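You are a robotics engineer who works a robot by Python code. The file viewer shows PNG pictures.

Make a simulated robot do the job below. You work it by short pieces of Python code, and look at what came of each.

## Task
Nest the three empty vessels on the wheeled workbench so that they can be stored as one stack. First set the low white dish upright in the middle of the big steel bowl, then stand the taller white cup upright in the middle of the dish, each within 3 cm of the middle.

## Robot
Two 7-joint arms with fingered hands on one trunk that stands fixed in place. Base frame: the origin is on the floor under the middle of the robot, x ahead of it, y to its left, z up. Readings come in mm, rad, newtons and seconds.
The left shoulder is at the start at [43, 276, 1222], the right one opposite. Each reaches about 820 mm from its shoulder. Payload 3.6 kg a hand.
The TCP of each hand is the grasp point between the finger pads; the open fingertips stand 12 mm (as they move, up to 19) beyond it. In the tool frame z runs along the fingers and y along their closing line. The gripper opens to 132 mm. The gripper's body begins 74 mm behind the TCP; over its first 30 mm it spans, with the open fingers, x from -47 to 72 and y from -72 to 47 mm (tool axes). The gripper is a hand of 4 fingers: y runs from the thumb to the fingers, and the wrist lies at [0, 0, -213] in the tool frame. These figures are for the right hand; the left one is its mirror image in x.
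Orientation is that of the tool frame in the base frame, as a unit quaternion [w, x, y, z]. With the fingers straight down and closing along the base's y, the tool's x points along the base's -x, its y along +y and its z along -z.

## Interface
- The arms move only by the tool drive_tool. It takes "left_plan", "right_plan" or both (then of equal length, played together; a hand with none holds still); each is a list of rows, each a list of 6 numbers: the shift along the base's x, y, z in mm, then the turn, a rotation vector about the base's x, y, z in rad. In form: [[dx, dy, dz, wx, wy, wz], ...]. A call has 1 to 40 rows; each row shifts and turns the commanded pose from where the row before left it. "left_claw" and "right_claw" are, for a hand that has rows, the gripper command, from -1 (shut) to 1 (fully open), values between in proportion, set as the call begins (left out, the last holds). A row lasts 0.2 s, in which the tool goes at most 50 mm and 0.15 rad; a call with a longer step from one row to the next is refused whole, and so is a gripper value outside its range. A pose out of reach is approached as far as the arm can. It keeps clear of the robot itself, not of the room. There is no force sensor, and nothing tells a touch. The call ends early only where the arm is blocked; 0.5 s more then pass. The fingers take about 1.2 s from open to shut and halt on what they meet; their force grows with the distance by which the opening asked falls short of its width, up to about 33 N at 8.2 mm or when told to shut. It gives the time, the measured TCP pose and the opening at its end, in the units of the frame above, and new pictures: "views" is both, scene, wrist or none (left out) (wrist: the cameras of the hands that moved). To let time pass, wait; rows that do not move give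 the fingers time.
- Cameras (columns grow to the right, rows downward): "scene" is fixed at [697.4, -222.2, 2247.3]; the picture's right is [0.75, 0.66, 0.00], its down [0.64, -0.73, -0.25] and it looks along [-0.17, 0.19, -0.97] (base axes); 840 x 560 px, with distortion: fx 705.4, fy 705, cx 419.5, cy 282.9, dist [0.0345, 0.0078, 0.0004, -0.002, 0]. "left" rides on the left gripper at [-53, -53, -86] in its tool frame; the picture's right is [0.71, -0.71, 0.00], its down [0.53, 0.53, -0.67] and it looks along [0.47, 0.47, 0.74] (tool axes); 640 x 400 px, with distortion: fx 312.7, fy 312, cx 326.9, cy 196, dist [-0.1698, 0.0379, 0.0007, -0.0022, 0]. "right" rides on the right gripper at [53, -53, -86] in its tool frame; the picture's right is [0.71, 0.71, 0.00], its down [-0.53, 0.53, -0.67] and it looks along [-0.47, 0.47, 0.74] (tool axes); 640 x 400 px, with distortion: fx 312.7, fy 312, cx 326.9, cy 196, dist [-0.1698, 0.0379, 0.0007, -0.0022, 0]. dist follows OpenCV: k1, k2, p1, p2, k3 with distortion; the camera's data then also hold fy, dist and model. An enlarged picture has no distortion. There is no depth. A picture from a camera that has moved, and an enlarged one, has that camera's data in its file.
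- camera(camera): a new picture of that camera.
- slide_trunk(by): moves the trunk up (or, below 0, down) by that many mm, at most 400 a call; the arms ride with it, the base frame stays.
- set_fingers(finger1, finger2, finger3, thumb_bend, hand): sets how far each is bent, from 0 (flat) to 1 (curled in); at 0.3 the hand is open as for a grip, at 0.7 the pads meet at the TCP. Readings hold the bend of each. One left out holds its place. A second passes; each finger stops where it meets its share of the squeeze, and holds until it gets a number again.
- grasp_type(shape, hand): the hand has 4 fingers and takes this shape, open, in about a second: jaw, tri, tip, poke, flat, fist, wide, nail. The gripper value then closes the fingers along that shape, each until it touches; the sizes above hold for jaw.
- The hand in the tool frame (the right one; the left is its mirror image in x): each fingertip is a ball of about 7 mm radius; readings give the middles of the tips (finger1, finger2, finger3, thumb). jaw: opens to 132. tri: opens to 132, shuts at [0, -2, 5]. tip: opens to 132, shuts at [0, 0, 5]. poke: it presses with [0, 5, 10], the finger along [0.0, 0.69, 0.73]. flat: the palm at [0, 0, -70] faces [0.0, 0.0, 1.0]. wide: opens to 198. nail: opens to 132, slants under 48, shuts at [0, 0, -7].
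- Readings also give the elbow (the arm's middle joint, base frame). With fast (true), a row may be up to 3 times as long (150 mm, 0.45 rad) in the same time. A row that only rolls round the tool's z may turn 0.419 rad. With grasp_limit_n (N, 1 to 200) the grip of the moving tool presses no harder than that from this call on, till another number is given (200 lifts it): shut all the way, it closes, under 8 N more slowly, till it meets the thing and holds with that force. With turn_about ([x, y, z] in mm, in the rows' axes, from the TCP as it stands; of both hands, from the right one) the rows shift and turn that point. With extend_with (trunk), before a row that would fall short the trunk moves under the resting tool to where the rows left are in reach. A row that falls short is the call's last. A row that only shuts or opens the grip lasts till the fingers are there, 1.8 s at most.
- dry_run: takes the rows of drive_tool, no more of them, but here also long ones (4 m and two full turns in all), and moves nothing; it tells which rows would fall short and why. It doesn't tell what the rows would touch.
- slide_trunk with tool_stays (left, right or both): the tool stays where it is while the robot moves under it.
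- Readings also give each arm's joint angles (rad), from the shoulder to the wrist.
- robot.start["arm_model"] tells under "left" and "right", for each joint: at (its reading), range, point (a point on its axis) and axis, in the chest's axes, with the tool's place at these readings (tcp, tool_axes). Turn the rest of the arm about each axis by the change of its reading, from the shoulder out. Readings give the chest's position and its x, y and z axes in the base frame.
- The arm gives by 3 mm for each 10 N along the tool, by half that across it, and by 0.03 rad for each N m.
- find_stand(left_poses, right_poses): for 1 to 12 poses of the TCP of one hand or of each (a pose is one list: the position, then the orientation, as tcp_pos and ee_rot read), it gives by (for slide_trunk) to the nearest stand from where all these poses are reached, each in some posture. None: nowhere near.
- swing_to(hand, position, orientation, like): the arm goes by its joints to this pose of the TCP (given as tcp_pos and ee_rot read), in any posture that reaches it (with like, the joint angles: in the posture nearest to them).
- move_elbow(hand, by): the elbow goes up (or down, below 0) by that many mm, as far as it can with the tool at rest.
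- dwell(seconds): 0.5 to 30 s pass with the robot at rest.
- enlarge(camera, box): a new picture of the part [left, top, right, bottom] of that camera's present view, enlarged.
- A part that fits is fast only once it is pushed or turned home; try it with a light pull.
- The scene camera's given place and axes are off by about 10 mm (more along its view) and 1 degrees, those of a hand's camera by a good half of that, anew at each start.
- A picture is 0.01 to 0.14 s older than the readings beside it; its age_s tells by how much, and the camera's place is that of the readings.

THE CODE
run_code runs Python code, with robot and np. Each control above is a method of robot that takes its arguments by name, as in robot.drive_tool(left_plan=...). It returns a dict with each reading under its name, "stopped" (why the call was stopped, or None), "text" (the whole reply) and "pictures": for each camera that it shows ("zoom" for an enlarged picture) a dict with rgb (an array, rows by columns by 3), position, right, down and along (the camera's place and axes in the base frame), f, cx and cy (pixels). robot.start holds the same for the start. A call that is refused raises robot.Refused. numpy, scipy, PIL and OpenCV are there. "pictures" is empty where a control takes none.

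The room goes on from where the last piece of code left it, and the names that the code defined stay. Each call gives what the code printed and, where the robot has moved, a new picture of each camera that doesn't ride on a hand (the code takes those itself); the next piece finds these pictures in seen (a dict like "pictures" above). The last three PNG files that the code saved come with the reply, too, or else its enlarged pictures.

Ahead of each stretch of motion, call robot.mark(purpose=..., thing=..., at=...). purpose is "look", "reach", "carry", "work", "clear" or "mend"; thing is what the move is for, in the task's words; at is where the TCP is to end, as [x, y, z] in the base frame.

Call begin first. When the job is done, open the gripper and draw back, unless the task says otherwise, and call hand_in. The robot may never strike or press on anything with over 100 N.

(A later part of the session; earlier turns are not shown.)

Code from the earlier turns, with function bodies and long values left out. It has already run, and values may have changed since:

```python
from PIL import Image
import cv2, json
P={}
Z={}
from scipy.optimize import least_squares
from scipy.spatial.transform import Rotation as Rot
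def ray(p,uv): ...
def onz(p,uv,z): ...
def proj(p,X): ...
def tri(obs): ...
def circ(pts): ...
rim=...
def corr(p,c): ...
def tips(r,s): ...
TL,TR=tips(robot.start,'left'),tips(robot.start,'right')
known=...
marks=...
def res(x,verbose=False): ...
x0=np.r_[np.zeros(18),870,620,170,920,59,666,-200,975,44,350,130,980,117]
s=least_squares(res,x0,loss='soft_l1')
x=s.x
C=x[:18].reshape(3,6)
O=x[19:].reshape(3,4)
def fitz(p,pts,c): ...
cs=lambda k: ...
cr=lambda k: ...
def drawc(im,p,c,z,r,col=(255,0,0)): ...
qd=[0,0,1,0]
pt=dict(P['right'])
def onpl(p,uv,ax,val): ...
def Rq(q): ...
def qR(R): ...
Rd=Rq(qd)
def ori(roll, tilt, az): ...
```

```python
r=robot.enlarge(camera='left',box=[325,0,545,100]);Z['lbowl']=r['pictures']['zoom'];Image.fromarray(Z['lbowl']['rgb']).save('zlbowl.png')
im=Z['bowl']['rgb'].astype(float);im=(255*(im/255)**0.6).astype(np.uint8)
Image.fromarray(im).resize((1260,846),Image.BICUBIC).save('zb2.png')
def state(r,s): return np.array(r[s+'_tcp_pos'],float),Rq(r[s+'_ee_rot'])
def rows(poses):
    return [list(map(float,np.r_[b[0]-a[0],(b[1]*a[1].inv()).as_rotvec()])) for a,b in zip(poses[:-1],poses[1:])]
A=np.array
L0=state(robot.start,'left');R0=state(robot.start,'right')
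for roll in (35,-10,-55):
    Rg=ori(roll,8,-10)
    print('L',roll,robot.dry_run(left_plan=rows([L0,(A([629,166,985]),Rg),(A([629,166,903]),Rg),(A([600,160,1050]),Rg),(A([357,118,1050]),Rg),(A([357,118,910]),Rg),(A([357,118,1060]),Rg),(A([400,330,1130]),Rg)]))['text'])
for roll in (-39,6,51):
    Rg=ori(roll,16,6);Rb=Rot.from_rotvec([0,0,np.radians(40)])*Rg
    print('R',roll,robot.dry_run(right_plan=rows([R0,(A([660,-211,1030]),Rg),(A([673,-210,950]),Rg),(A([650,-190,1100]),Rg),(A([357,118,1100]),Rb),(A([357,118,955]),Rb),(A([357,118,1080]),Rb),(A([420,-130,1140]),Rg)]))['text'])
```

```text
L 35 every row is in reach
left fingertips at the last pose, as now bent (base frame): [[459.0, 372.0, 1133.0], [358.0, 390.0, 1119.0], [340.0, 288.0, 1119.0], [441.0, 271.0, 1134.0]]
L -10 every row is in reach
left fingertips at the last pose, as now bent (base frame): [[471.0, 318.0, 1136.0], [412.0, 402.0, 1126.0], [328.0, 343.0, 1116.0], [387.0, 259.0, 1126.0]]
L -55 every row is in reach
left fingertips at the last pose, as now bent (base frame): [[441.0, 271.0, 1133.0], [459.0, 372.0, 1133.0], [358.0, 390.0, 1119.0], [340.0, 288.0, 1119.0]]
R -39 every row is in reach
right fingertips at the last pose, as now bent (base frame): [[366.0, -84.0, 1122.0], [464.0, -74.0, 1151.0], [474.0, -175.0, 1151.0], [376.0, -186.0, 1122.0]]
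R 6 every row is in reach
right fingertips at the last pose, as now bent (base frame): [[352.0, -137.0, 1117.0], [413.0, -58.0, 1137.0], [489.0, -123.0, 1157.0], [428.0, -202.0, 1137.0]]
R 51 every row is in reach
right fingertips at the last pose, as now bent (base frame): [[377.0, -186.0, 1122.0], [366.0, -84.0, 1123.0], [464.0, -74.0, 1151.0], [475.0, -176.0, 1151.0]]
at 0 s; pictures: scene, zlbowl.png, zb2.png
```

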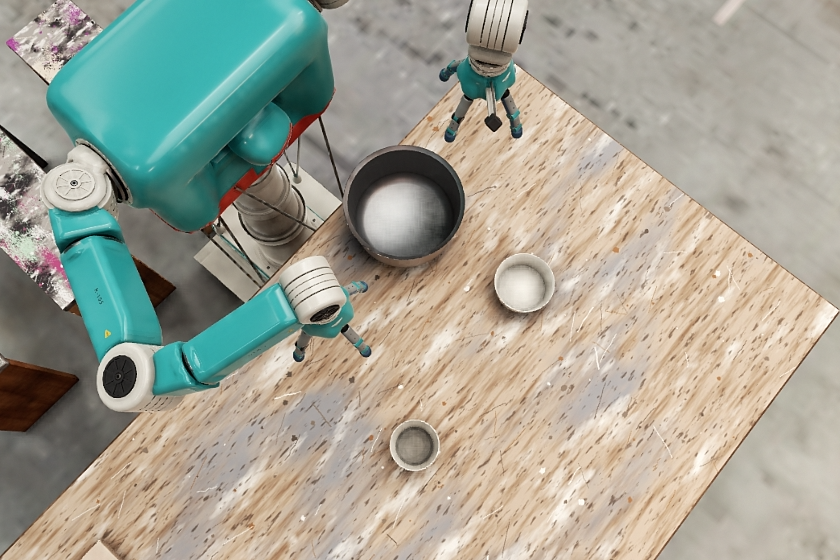

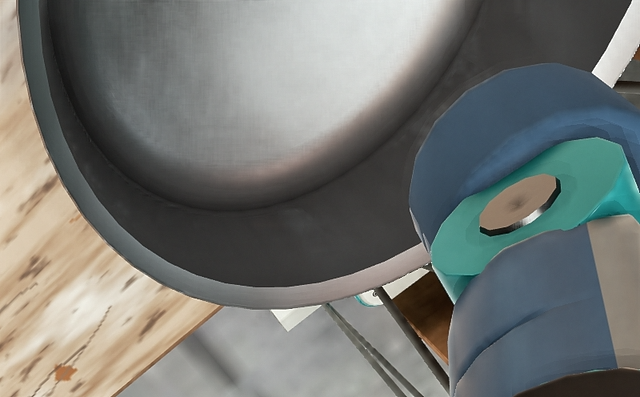

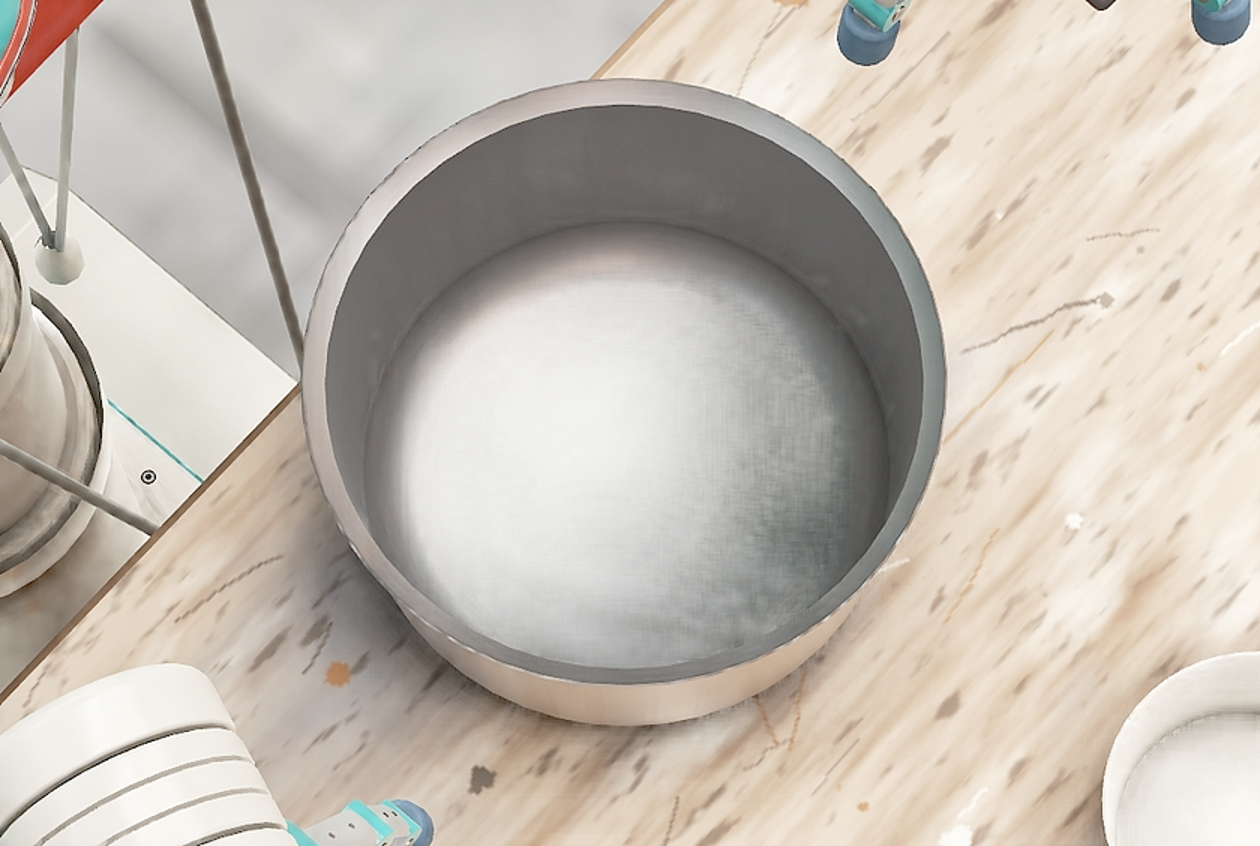

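```python
from scipy.spatial.transform import Slerp
from scipy.interpolate import BSpline
def path(ctrl,Ra,Rb,n=None,vmax=42,rot_span=(0,1),k=3):
    ctrl=np.array(ctrl,float);m=len(ctrl);k=min(k,m-1)
    t=np.r_[np.zeros(k),np.linspace(0,1,m-k+1),np.ones(k)]
    X=BSpline(t,ctrl,k)(np.linspace(0,1,600));s=np.r_[0,np.cumsum(np.linalg.norm(np.diff(X,axis=0),axis=1))];L=s[-1]
    if n is None: n=max(2,int(np.ceil(L/vmax))+2)
    v=np.minimum(np.minimum(np.arange(n)+0.8,np.arange(n)[::-1]+0.6),2.3);u=np.r_[0,np.cumsum(v)]/v.sum()
    pos=np.stack([np.interp(u*L,s,X[:,i]) for i in range(3)],1)
    w=np.clip((u-rot_span[0])/(rot_span[1]-rot_span[0]),0,1)
    sl=Slerp([0,1],Rot.concatenate([Ra,Rb]))
    return [(p,sl(wi)) for p,wi in zip(pos,w)]
def show(r,s):
    print(r['stopped'],'t',r['time'],r[s+'_tcp_pos'],r[s+'_ee_rot'],'w',r[s+'_grip_width'],'bend',r[s+'_bend'],'\n tips',r[s+'_fingertips'],'\n j',r[s+'_joint angles'],'elbow',r[s+'_elbow'],'chest',r['chest position'])
def snap(c,name):
    p=robot.camera(camera=c)['pictures'][c];P[name]=p
    Image.fromarray(p['rgb']).resize((p['rgb'].shape[1]*2,p['rgb'].shape[0]*2),Image.BICUBIC).save(name+'.png');return p
RgL=ori(35,8,-10)
pre=A([625,167,975.])
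pl=path([L0[0],[530,205,1180],[615,170,1080],pre],L0[1],RgL,rot_span=(0,0.85))
rw=rows(pl);print(np.round(rw,2));print(robot.dry_run(left_plan=rw)['text'])
robot.mark(purpose='reach',thing='low white dish',at=[629,166,903])
r=robot.grasp_type(shape='wide',hand='left');show(r,'left')
r=robot.drive_tool(left_plan=rw,left_claw=0.65);show(r,'left');cmdL=pl[-1]
snap('left','l1');r1=r
```

```text
[[ 1.164e+01 -4.080e+00 -7.260e+00 -0.000e+00 -1.000e-02  3.000e-02]
 [ 2.566e+01 -9.120e+00 -1.717e+01 -1.000e-02 -1.000e-02  6.000e-02]
 [ 3.162e+01 -1.145e+01 -2.370e+01 -1.000e-02 -2.000e-02  8.000e-02]
 [ 3.006e+01 -1.110e+01 -2.580e+01 -1.000e-02 -2.000e-02  8.000e-02]
 [ 2.816e+01 -1.058e+01 -2.805e+01 -1.000e-02 -2.000e-02  8.000e-02]
 [ 2.579e+01 -9.830e+00 -3.050e+01 -1.000e-02 -2.000e-02  8.000e-02]
 [ 2.275e+01 -8.770e+00 -3.312e+01 -1.000e-02 -2.000e-02  8.000e-02]
 [ 1.880e+01 -7.290e+00 -3.583e+01 -1.000e-02 -2.000e-02  8.000e-02]
 [ 1.367e+01 -5.250e+00 -3.840e+01 -1.000e-02 -1.000e-02  5.000e-02]
 [ 5.780e+00 -2.110e+00 -2.793e+01  0.000e+00  0.000e+00  0.000e+00]
 [ 1.270e+00 -4.100e-01 -1.065e+01  0.000e+00  0.000e+00  0.000e+00]]
every row is in reach
left fingertips at the last pose, as now bent (base frame): [[684.0, 209.0, 978.0], [583.0, 227.0, 964.0], [565.0, 126.0, 964.0], [666.0, 108.0, 979.0]]
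None t 0.9 [410.2, 248.1, 1252.4] [0.0, 0.0, 1.0, 0.0] w 195.6 bend [0.0, 0.0, 0.0, 0.02] 
 tips [[-101.9, 0.0, -15.2], [-0.7, 101.8, -14.4], [102.2, -0.2, -15.3], [-0.2, -103.3, -18.5]] 
 j [1.763, 1.136, -0.991, 1.695, -1.134, 1.991, -0.485] elbow [265.5, 463.2, 1338.9] chest [3.9, -0.0, 1198.6]
None t 4.2 [625.8, 166.5, 976.7] [0.06, -0.299, 0.952, -0.033] w 162.9 bend [0.15, 0.15, 0.15, 0.08] 
 tips [[-88.3, 0.1, -5.1], [0.6, 88.4, -3.9], [87.9, -0.1, -3.7], [0.0, -88.3, -4.6]] 
 j [1.538, 0.559, -1.445, 0.942, -1.51, 1.323, -0.274] elbow [349.4, 327.6, 1221.9] chest [4.1, -0.0, 1199.1]
at 4 s; pictures: scene, l1.png
```

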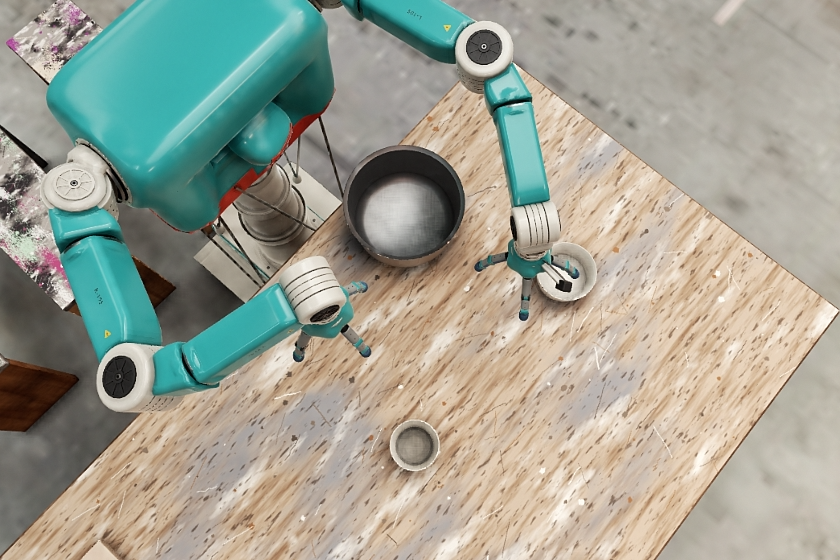

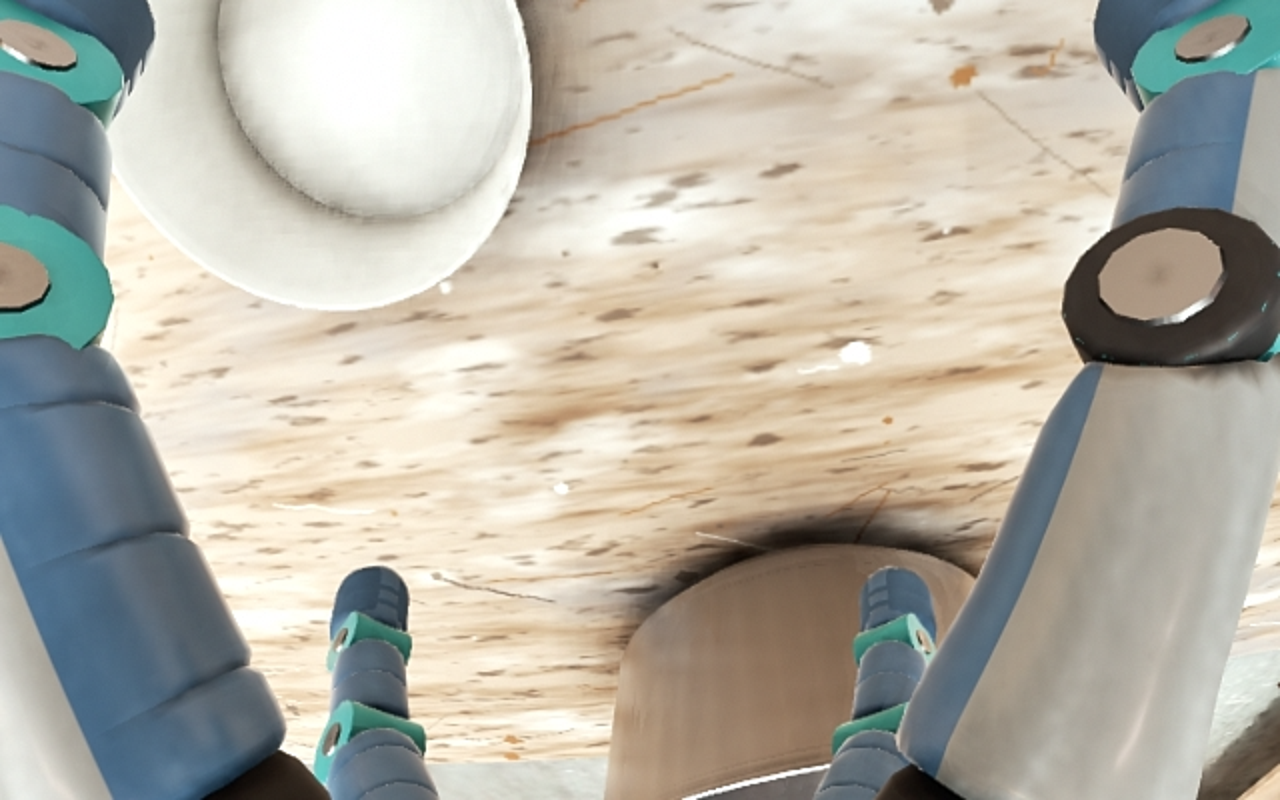

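```python
for n,c,b in [('dish2','scene',[505,222,625,332]),('bowl2','scene',[325,130,485,290]),('cup2','scene',[365,395,465,495])]:
    r=robot.enlarge(camera=c,box=b);Z[n]=r['pictures']['zoom'];print(r['time'])
Image.fromarray(Z['dish2']['rgb']).save('zdish2.png')
Image.fromarray(np.vstack([np.hstack([Z['bowl']['rgb'],Z['bowl2']['rgb']]),np.hstack([Z['cup']['rgb'],Z['cup2']['rgb']])])).save('cmp.png')
p=snap('left','l1b')
rim['l1']=np.array([(115,178),(160,235),(230,285),(340,310),(430,287),(490,228),(525,150),(532,80),(517,5)])/2-0.25
for z in (907,917,927): print(z,circ(onz(corr(P['l1'],C[1]),rim['l1'],z)))
```

```text
Traceback (most recent call last):
  File "code12", line 2, in <module>
    r=robot.enlarge(camera=c,box=b);Z[n]=r['pictures']['zoom'];print(r['time'])
                                                                     ~^^^^^^^^
KeyError: 'time'
at 4 s; pictures: 060_zoom.png
```

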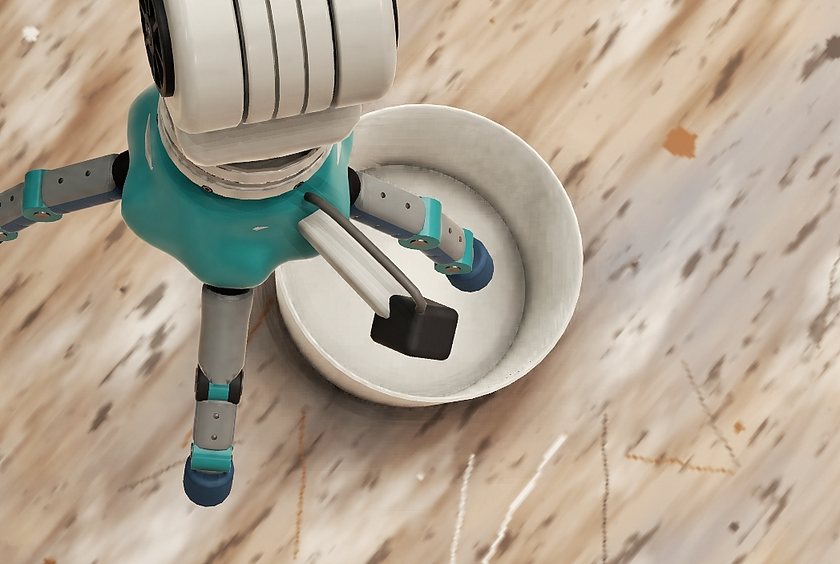

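```python
for n,c,b in [('bowl2','scene',[325,130,485,290]),('cup2','scene',[365,395,465,495])]:
    r=robot.enlarge(camera=c,box=b);Z[n]=r['pictures']['zoom']
Image.fromarray(np.vstack([np.hstack([Z['bowl']['rgb'],Z['bowl2']['rgb']]),np.hstack([Z['cup']['rgb'],Z['cup2']['rgb']])])).save('cmp.png')
p=snap('left','l1b')
rim['l1']=np.array([(115,178),(160,235),(230,285),(340,310),(430,287),(490,228),(525,150),(532,80),(517,5)])/2-0.25
rim['dish2']=[(365,113),(425,104),(500,126),(560,183),(583,255),(560,335),(500,388),(435,403),(350,381),(295,328),(276,275)]
for z in (907,912,917,922,927): print(z,circ(onz(corr(P['l1'],C[1]),rim['l1'],z)),circ(onz(cs('dish2'),rim['dish2'],z)))
l1=corr(P['l1'],C[1])
print(tri([(cs('dish'),(92,302)),(l1,(855/2,352/2))]),tri([(cs('dish'),(235,552)),(l1,(963/2,76/2))]),tri([(cs('dish'),(461,103)),(l1,(446/2,287/2))]))
```

```text
907 (array([683.59287853, 245.99720269]), np.float64(64.88353142702047), np.float64(0.33195076925079936)) (array([676.34212679, 241.83305104]), np.float64(60.0740535686312), np.float64(0.3427307412574809))
912 (array([683.61274476, 243.1330002 ]), np.float64(62.93519987269964), np.float64(0.3219829061584723)) (array([676.40504599, 240.09549644]), np.float64(59.851862161991306), np.float64(0.3414631087110989))
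917 (array([683.63261098, 240.26879771]), np.float64(60.986868318384765), np.float64(0.3120150430661468)) (array([676.4679652 , 238.35794184]), np.float64(59.629670755356464), np.float64(0.3401954761646828))
922 (array([683.6524772 , 237.40459522]), np.float64(59.03853676407926), np.float64(0.3020471799738163)) (array([676.5308844 , 236.62038723]), np.float64(59.407479348719086), np.float64(0.33892784361830786))
927 (array([683.67234342, 234.54039272]), np.float64(57.09020520976357), np.float64(0.2920793168815019)) (array([676.5938036 , 234.88283263]), np.float64(59.185287942087065), np.float64(0.33766021107190586))
(array([548.01670952,  92.49395102, 865.58522373]), [np.float64(1.7839664456062923), np.float64(1.7839664456062145)]) (array([646.93757051,  56.10361316, 871.02107719]), [np.float64(2.788798895513092), np.float64(2.7887988955128025)]) (array([598.69295036, 245.28263143, 851.16697023]), [np.float64(0.5419336038275662), np.float64(0.5419336038276704)])
at 4 s; pictures: cmp.png, l1b.png
```

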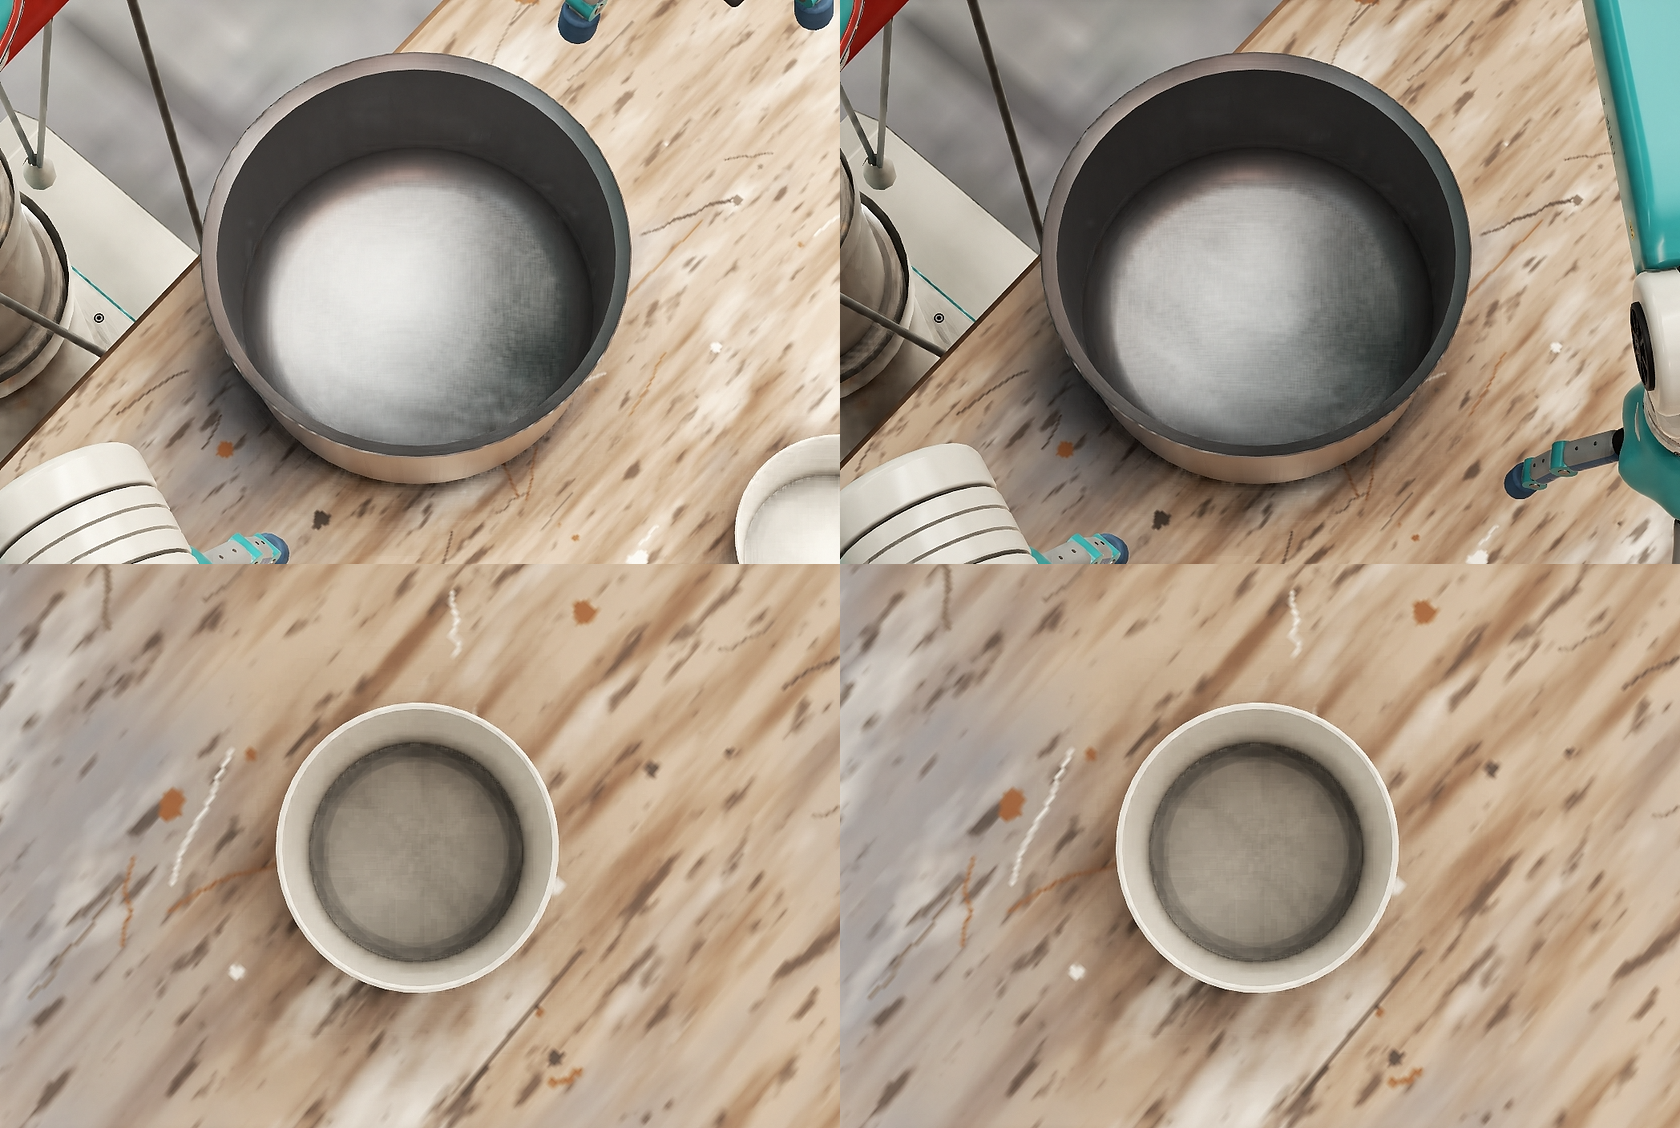

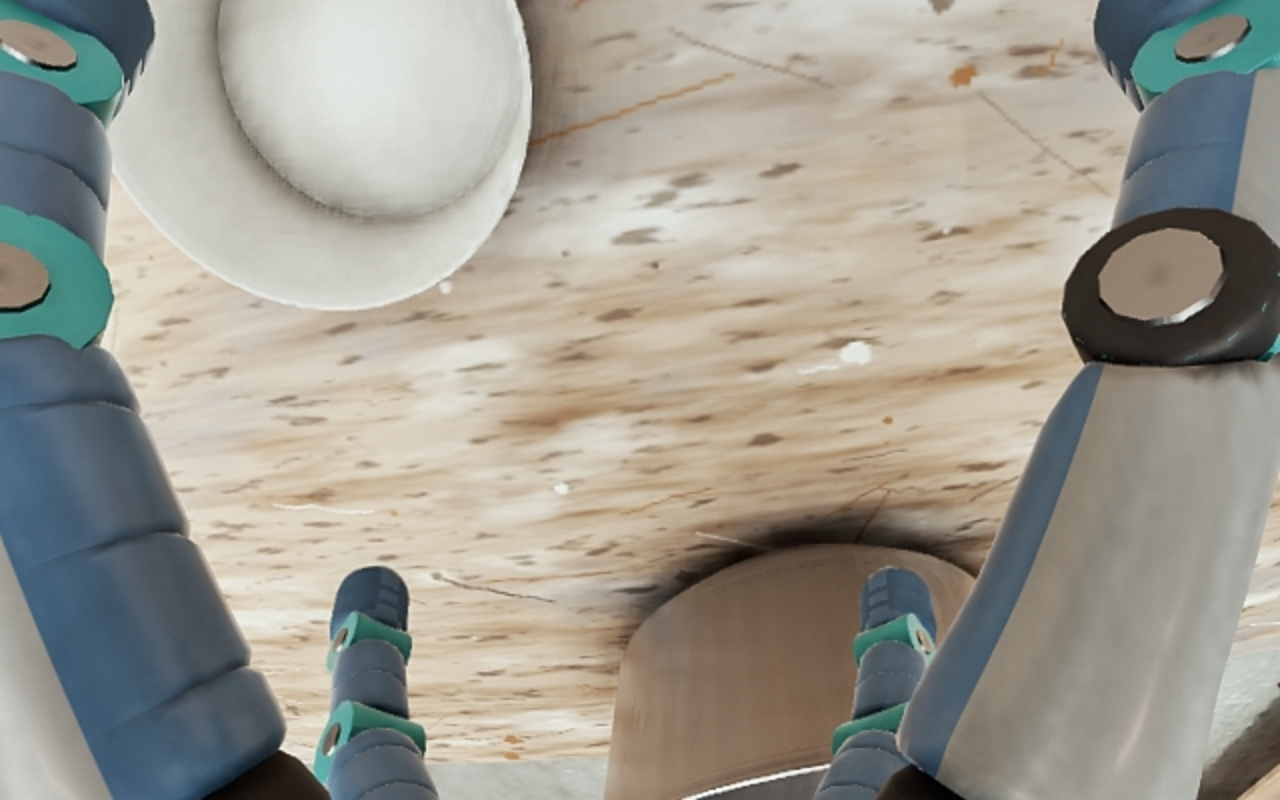

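```python
T1=tips(r1,'left')
known+= [(Z['dish2'],T1[0],(468,266)),(Z['dish2'],T1[3],(208,481)),(Z['bowl2'],T1[2],(681,482))]
h=lambda u,v:(u/2-.25,v/2-.25)
marks+=[[('scene',Z['dish'],(92,302)),('left',P['l1'],h(855,352))],[('scene',Z['dish'],(235,552)),('left',P['l1'],h(963,76))],
[('scene',Z['bowl'],(716,347)),('left',P['l1'],h(561,488))],[('scene',Z['bowl'],(737,201)),('left',P['l1'],h(437,576))],[('scene',Z['bowl'],(576,537)),('left',P['l1'],h(887,420))],[('scene',Z['dish'],(766,140)),('left',P['l1'],h(446,287))]]
def res2(x,verbose=False):
    r=list(res(x[:31],verbose));C=x[:18].reshape(3,6)
    for p,k in [(corr(P['l1'],C[1]),'l1'),(corr(Z['dish2'],C[0]),'dish2')]:
        X=onz(p,rim[k],x[21]);r+=list(np.linalg.norm(X[:,:2]-x[31:33],axis=1)-x[22])
    return np.array(r)
s=least_squares(res2,np.r_[x[:31],680,238],loss='soft_l1');x=s.x;C=x[:18].reshape(3,6)
res2(x,True);print(np.round(C,4),x[18],np.round(x[19:31].reshape(3,4),1),x[31:]);print(np.round(s.fun[18:36],1),np.round(s.fun[-20:],1))
for t in [4,6,8,10,12,14,16]:
    Rg=ori(41,t,-4)
    print(t,robot.dry_run(left_plan=rows([cmdL,(A([680,238,960]),Rg),(A([680,238,903]),Rg)]))['text'].split('\n')[0],robot.find_stand(left_poses=[[680,238,903]+qR(Rg)])['text'])
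```

```text
[ 582. -144.  866.] [0.7 0.9 0. ]
[ 666. -112.  866.] [-1.   0.1  0. ]
[550.  94. 866.] [-0.8  0.3  0. ]
[397.  -9. 866.] [-0.4  0.3  0. ]
[429. -51. 866.] [-0.2  0.1  0. ]
[ 603. -254.  866.] [-0.7  0.7  0. ]
[648.  58. 866.] [-0.4  1.   0. ]
[1143.  552.  866.] [ 0.5 -1.4  0. ]
[236. 553. 866.] [-0.8 -0.9  0. ]
[245. 330. 866.] [ 0.9 -1.3  0. ]
[271. 320. 866.] [ 0.5 -0.7  0. ]
[550.  94. 866.] [-0.7 -0.8  0. ]
[648.  58. 866.] [0.5 0.4 0. ]
[502. 223. 866.] [-1.5  0.   0. ]
[453. 302. 866.] [-2.   0.1  0. ]
[515.  80. 866.] [-0.6 -0.5  0. ]
[697. 303. 866.] [92.3 64.4  0. ]
[[-1.41106e+01 -4.10660e+00 -1.62787e+01 -1.15000e-02  1.02000e-02
  -2.80000e-03]
 [ 5.45070e+00  1.82400e+00  5.92680e+00 -5.00000e-04  2.60000e-03
   1.30000e-03]
 [ 3.04150e+00 -1.44320e+00 -1.45090e+00  1.40000e-03 -3.90000e-03
   4.70000e-03]] 865.6312501138412 [[ 632.8  167.5  914.3   59.9]
 [ 675.9 -211.3  965.6   44.7]
 [ 359.   119.2  983.4  117.2]] [680.6724644  240.12024848]
[-1.7 -0.4  0.4 -0.  -0.3 -0.4 -1.   1.1 -0.8 -1.   0.9 -0.9 -0.1  1.3
  0.1  0.4  0.6  1. ] [ 0.2  0.7  0.3 -0.4 -0.1 -0.7 -0.1  0.5  0.4  0.2 -0.  -0.2  0.2  0.5
 -0.4 -0.4 -0.1  0.7  0.8 -0.2]
4 left hand would fall short: row 1, 2 (row 1: the arm is stretched; short by 26.0 mm and 0.035 rad; no clear posture reaches the last pose from here; it does with the tool turned by [-0.035, -0.524, 0.0] rad about the base axes; with extend_with the robot looks for a place from which the rows are in reach) by: None
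6 left hand would fall short: row 1, 2 (row 1: the arm is stretched; short by 18.0 mm and 0.017 rad; the last pose is in reach with the trunk moved by -150.0 mm; with extend_with the robot looks for a place from which the rows are in reach) by: None
8 left hand would fall short: row 1, 2 (row 1: the arm is stretched; short by 7.0 mm and 0.0 rad; the last pose is in reach with the trunk moved by -100.0 mm; with extend_with the robot looks for a place from which the rows are in reach) by: None
10 left hand would fall short: row 2 (row 2: the arm is stretched; short by 19.0 mm and 0.0 rad; the last pose is in reach with the trunk moved by -50.0 mm; with extend_with the robot looks for a place from which the rows are in reach) by: None
12 every row is in reach by: None
14 every row is in reach by: -200.0
16 every row is in reach by: -200.0
at 4 s; pictures: scene
```

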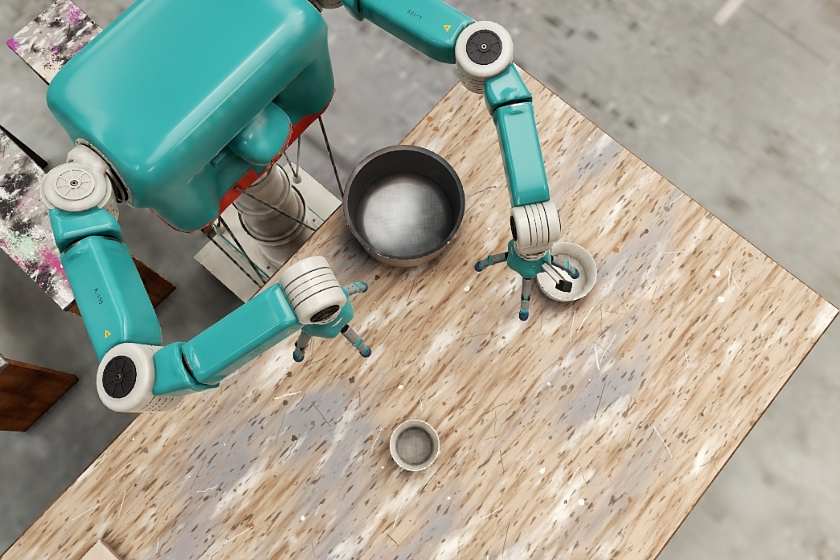

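```python
marks.pop(-1)
s=least_squares(res2,x,loss='soft_l1');x=s.x;C=x[:18].reshape(3,6);print(np.round(C,4),x[18],np.round(x[19:31].reshape(3,4),1),x[31:])
def finger_pts(th,dirv):
    # simple finger: pivot (40,-74), tip 85.5 away, bowed 3 mm outward
    u=np.linspace(0.3,1,40);b=3*np.sin(np.pi*u)
    r=40+85.5*u*np.sin(th)+b*np.cos(th);z=-74+85.5*u*np.cos(th)-b*np.sin(th)
    return np.c_[r*dirv[0],r*dirv[1],z]
def contact(tcp,R,c,zr,Rr,taper):
    out=[]
    for d in [(1,0),(0,1),(-1,0),(0,-1)]:
        for th in np.radians(np.arange(45,-20,-0.1)):
            X=tcp+R.apply(finger_pts(th,d));rho=np.linalg.norm(X[:,:2]-c,axis=1);dz=zr-X[:,2]
            dist=np.where(dz>0,rho-(Rr-taper*dz),np.hypot(rho-Rr,dz))
            if dist.min()<7: out.append((round(np.degrees(th),1),round(float(dz[-1]),1),round(float(dz[dist.argmin()]),1)));break
    return out
RgL=ori(41,15,-4);cD=x[31:33].copy()
for off in (-3,0,3):
    print(off,contact(A([cD[0]+off,cD[1],902]),RgL,cD,916,59.6,0.165))
preL=A([cD[0]-6,cD[1],950.])
pl=path([cmdL[0],[660,218,976],preL+[-1,-2,14],preL],cmdL[1],RgL,n=5,rot_span=(0,0.85));rw=rows(pl)
print(np.round(rw,2));print(robot.dry_run(left_plan=rw+[[6,0,-48,0,0,0]])['text'])
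```

```text
[[-1.51516e+01 -3.92200e+00 -1.65226e+01 -1.13000e-02  1.11000e-02
  -2.90000e-03]
 [ 5.12000e+00  1.29710e+00  6.80310e+00 -1.10000e-03  2.80000e-03
   5.00000e-04]
 [ 3.20240e+00 -1.93770e+00 -1.06220e+00  1.30000e-03 -4.00000e-03
   4.60000e-03]] 864.5252000696479 [[ 632.9  167.9  913.4   60. ]
 [ 676.  -211.3  964.8   44.8]
 [ 358.8  119.6  982.5  117.3]] [680.75687869 240.57200553]
-3 [(np.float64(19.9), 32.8, -0.4), (np.float64(20.2), 32.8, -0.4), (np.float64(22.5), 5.5, -2.6), (np.float64(22.3), 5.7, -3.8)]
0 [(np.float64(22.5), 32.1, -0.9), (np.float64(22.5), 32.1, -0.9), (np.float64(21.0), 6.7, -2.9), (np.float64(21.0), 6.7, -2.9)]
3 [(np.float64(25.1), 31.3, -1.6), (np.float64(24.8), 31.4, -1.5), (np.float64(19.4), 7.9, -3.2), (np.float64(19.6), 7.8, -3.3)]
[[ 6.200e+00  9.050e+00  4.000e-02 -0.000e+00 -2.000e-02  1.000e-02]
 [ 1.392e+01  2.034e+01 -1.150e+00 -0.000e+00 -4.000e-02  3.000e-02]
 [ 1.740e+01  2.560e+01 -5.700e+00 -1.000e-02 -5.000e-02  4.000e-02]
 [ 1.040e+01  1.560e+01 -1.086e+01 -0.000e+00 -2.000e-02  2.000e-02]
 [ 1.840e+00  2.980e+00 -7.330e+00  0.000e+00  0.000e+00  0.000e+00]]
every row is in reach
left fingertips at the last pose, as now bent (base frame): [[743.0, 299.0, 924.0], [623.0, 307.0, 891.0], [614.0, 183.0, 891.0], [734.0, 175.0, 924.0]]
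at 4 s; pictures: scene
```

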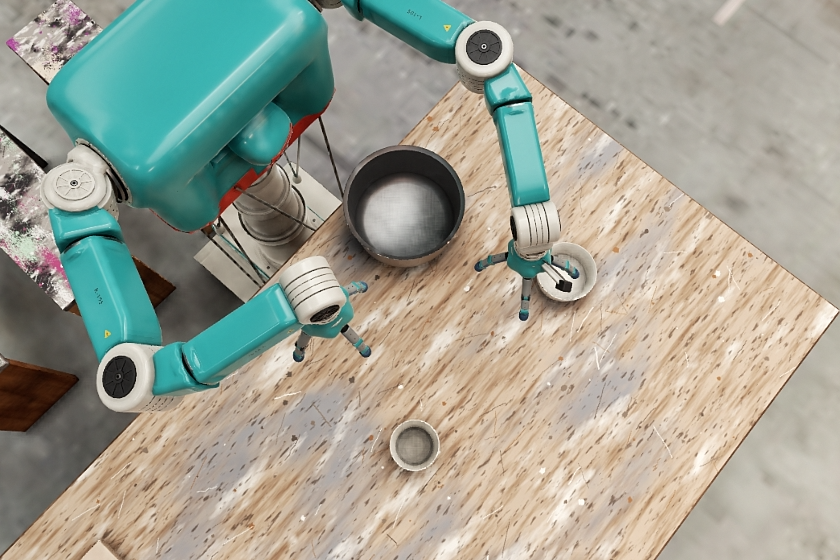

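```python
robot.mark(purpose='reach',thing='low white dish',at=[679,240,898])
r=robot.drive_tool(left_plan=rw);show(r,'left');cmdL=pl[-1];r2=r
p=snap('left','l2')
Z['dish3']=robot.enlarge(camera='scene',box=[505,212,635,332])['pictures']['zoom'];Image.fromarray(Z['dish3']['rgb']).save('zdish3.png')
im=p['rgb'].copy();drawc(im,corr(p,C[1]),cD,x[21],x[22]);drawc(im,corr(p,C[1]),cD,x[18]+1,50,(0,0,255))
Image.fromarray(im).resize((1280,800),Image.BICUBIC).save('l2o.png')
```

```text
None t 5.7 [674.4, 240.5, 952.3] [0.116, -0.348, 0.929, -0.054] w 162.9 bend [0.15, 0.15, 0.15, 0.08] 
 tips [[-88.3, 0.1, -5.1], [0.6, 88.4, -3.9], [87.9, -0.1, -3.7], [0.0, -88.3, -4.6]] 
 j [1.461, 0.581, -1.442, 0.754, -1.552, 1.176, -0.38] elbow [350.2, 341.8, 1200.4] chest [4.1, 0.1, 1199.1]
at 6 s; pictures: scene, l2.png, zdish3.png, l2o.png
```

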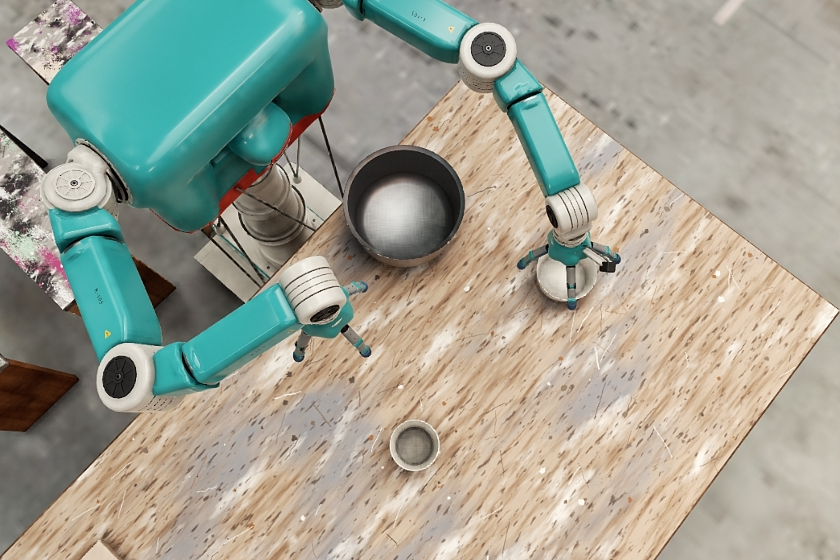

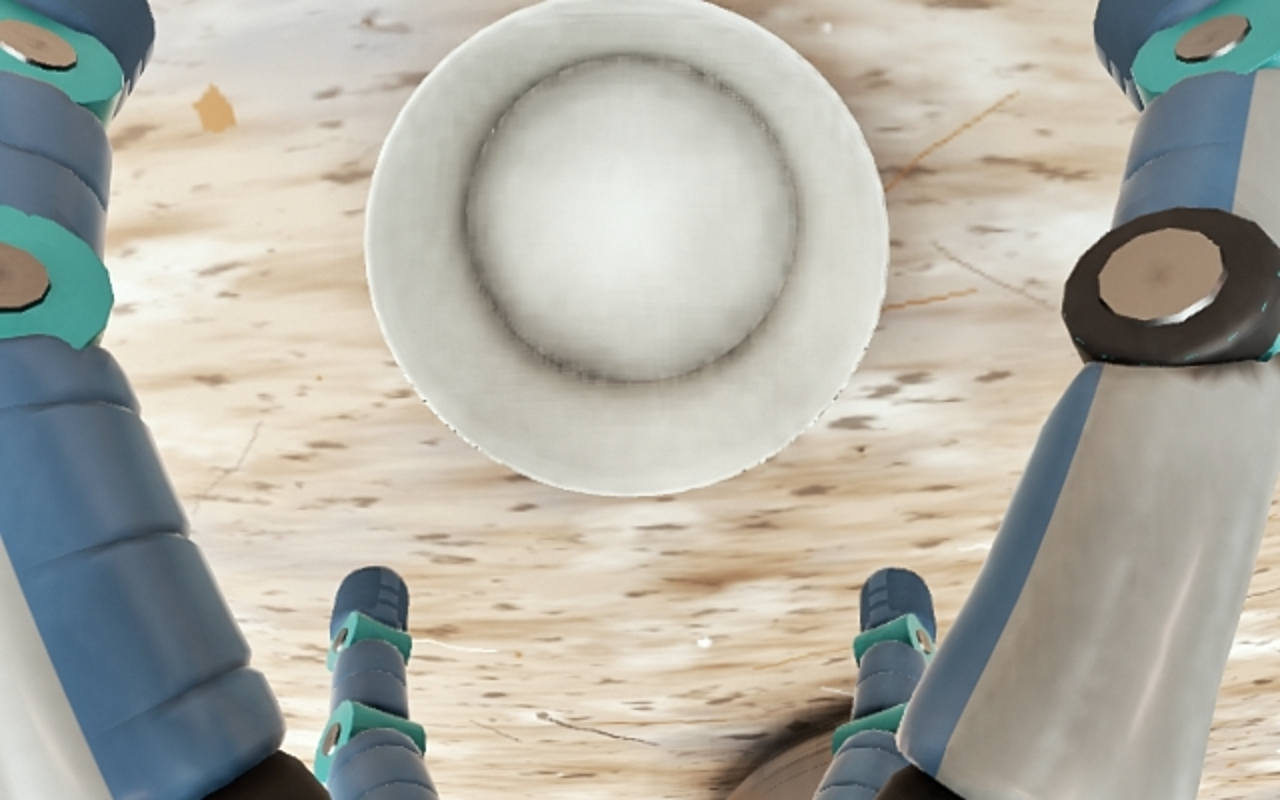

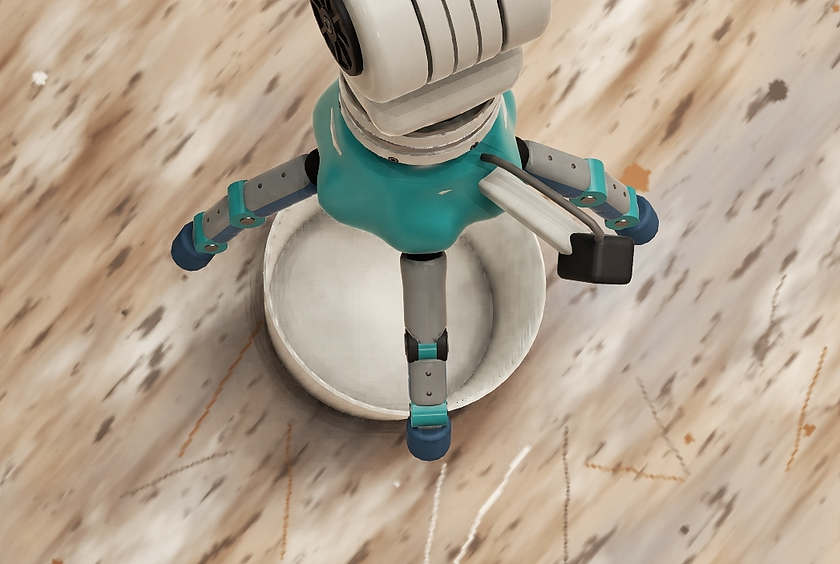

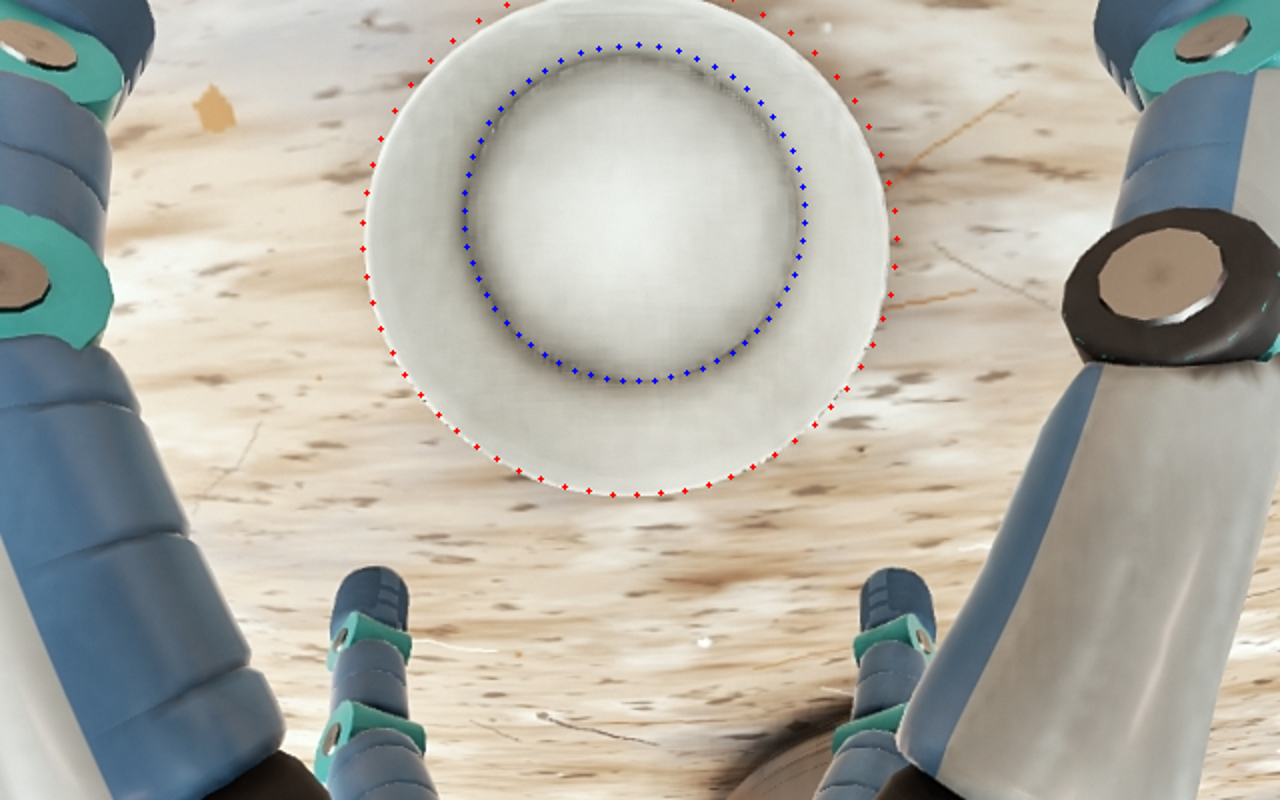

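```python
T2=tips(r2,'left')
known+=[(Z['dish3'],T2[0],(636,222)),(Z['dish3'],T2[3],(429,439)),(Z['dish3'],T2[2],(193,248))]
rim['l2']=np.array([(365,240),(395,122),(460,45),(545,2),(705,2),(800,58),(865,145),(889,245),(860,360),(780,450),(640,496),(500,463),(410,382)])/2-.25
marks+=[[('scene',Z['dish2'],(681,142)),('left',P['l2'],h(214,110))],[('scene',Z['dish2'],(421,477)),('left',P['l2'],h(827,28))],[('scene',Z['bowl'],(716,347)),('left',P['l2'],h(704,642))],[('scene',Z['bowl'],(737,201)),('left',P['l2'],h(542,716))]]
hk=[(1,P['left'],TL[0],(104,47),5),(1,P['left'],TL[3],(518,45),5),(1,P['left'],TL[1],(206,273),2),(1,P['left'],TL[2],(429,273),2),
(1,P['l2'],T2[1],h(370,604),2),(1,P['l2'],T2[2],h(897,605),2),
(2,P['right'],TR[3],(123,77),5),(2,P['right'],TR[0],(500,72),5),(2,P['right'],TR[2],(214,279),2),(2,P['right'],TR[1],(424,278),2)]
def res3(x,verbose=False):
    r=list(res2(x,verbose));C=x[:18].reshape(3,6)
    X=onz(corr(P['l2'],C[1]),rim['l2'],x[21]);r+=list((np.linalg.norm(X[:,:2]-x[31:33],axis=1)-x[22])/.7)
    for i,p,X,uv,sg in hk:
        e=proj(corr(p,C[i]),X)[0]-uv;r+=list(e/sg)
        if verbose: print('tip',np.round(e,1))
    return np.array(r)
s=least_squares(res3,x,loss='soft_l1');x=s.x;C=x[:18].reshape(3,6)
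res3(x,True);print(np.round(C,4),x[18],np.round(x[19:31].reshape(3,4),1),x[31:]);print(np.round(s.fun[18:42],1))
print(np.sqrt(np.diag(np.linalg.inv(s.jac.T@s.jac)))[18:].round(1))
```

```text
[ 581. -143.  857.] [ 1.   0.5 -0. ]
[ 666. -112.  857.] [-0.5 -0.2 -0. ]
[550.  95. 857.] [-0.5  0.3 -0. ]
[396.  -8. 857.] [-0.5  0.2 -0. ]
[428. -50. 857.] [-0.3 -0.1 -0. ]
[ 602. -254.  857.] [-0.3  0.  -0. ]
[648.  59. 857.] [ 0.   0.9 -0. ]
[1144.  555.  857.] [ 0.8 -1.9 -0. ]
[234. 556. 857.] [-1.6 -0.7  0. ]
[244. 331. 857.] [ 0.9 -0.9  0. ]
[270. 322. 857.] [ 0.3 -0.4 -0. ]
[550.  95. 857.] [-1.   0.6 -0. ]
[648.  59. 857.] [-0.6  1.6 -0. ]
[501. 224. 857.] [-0.8  0.6 -0. ]
[452. 304. 857.] [-0.6  0.1 -0. ]
[514.  82. 857.] [-0.7  1.  -0. ]
[729. 363. 857.] [-0.6  0.7 -0. ]
[736. 185. 857.] [ 1.2  0.4 -0. ]
[501. 224. 857.] [-0.8 -0.8 -0. ]
[452. 304. 857.] [-0.  -1.6 -0. ]
tip [ 4.8 -7.4]
tip [-3.6 -5.8]
tip [0.1 1.1]
tip [-0.9  4.2]
tip [1.8 0.6]
tip [ 0.4 -0.8]
tip [ 8.7 -2.9]
tip [-7.   0.5]
tip [1.2 0.9]
tip [-0.7 -0.4]
[[-1.37647e+01 -8.18940e+00 -1.29419e+01 -1.49000e-02  1.01000e-02
  -3.00000e-03]
 [ 4.21750e+00 -2.86820e+00  1.08570e+01 -2.50000e-03  5.10000e-03
  -1.90000e-03]
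 [ 4.02230e+00 -7.13110e+00  4.29460e+00  5.00000e-04 -3.60000e-03
   4.50000e-03]] 857.2501857756835 [[ 632.5  169.3  905.8   60.1]
 [ 675.8 -210.7  957.    44.9]
 [ 357.8  120.9  974.6  117.6]] [680.45124716 242.02029611]
[-1.4 -0.7  0.5 -0.7 -0.2 -0.7 -1.3  1.2 -1.  -0.6  0.5 -0.5  0.3  1.1
  0.3  0.3  0.7  0.8 -0.1  0.4 -0.  -0.3  0.7  0.7]
[1.2 0.8 0.8 0.9 0.2 1.2 1.  1.5 0.4 1.  1.1 1.5 0.4 0.7 0.6]
at 6 s; pictures: none, as the robot has not moved
```

```python
rw=[[2,0.4,-18,0,0,0],[2,0.4,-24,0,0,0],[0.6,0.2,-13,0,0,0],[0,0,-5,0,0,0]]
d=robot.dry_run(left_plan=rw)['text'];print(d)
assert d.startswith('every')
robot.mark(purpose='reach',thing='low white dish',at=[679,241.5,892])
r=robot.drive_tool(left_plan=rw);show(r,'left');r3=r
cmdL=(cmdL[0]+np.sum(rw,0)[:3],cmdL[1])
p=snap('left','l3')
im=p['rgb'].copy();drawc(im,corr(p,C[1]),x[31:33],x[21],x[22]);Image.fromarray(im).resize((1280,800),Image.BICUBIC).save('l3.png')
```

```text
every row is in reach
left fingertips at the last pose, as now bent (base frame): [[741.0, 300.0, 912.0], [622.0, 308.0, 879.0], [613.0, 184.0, 879.0], [733.0, 176.0, 912.0]]
None t 6.8 [677.0, 243.0, 890.3] [0.116, -0.348, 0.929, -0.054] w 162.9 bend [0.15, 0.15, 0.15, 0.08] 
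 tips [[-88.3, 0.1, -5.1], [0.6, 88.4, -3.9], [87.9, -0.1, -3.7], [0.0, -88.3, -4.6]] 
 j [1.379, 0.469, -1.445, 0.576, -1.555, 1.091, -0.468] elbow [352.5, 316.2, 1162.7] chest [4.2, -0.0, 1199.1]
at 7 s; pictures: scene, l3.png
```

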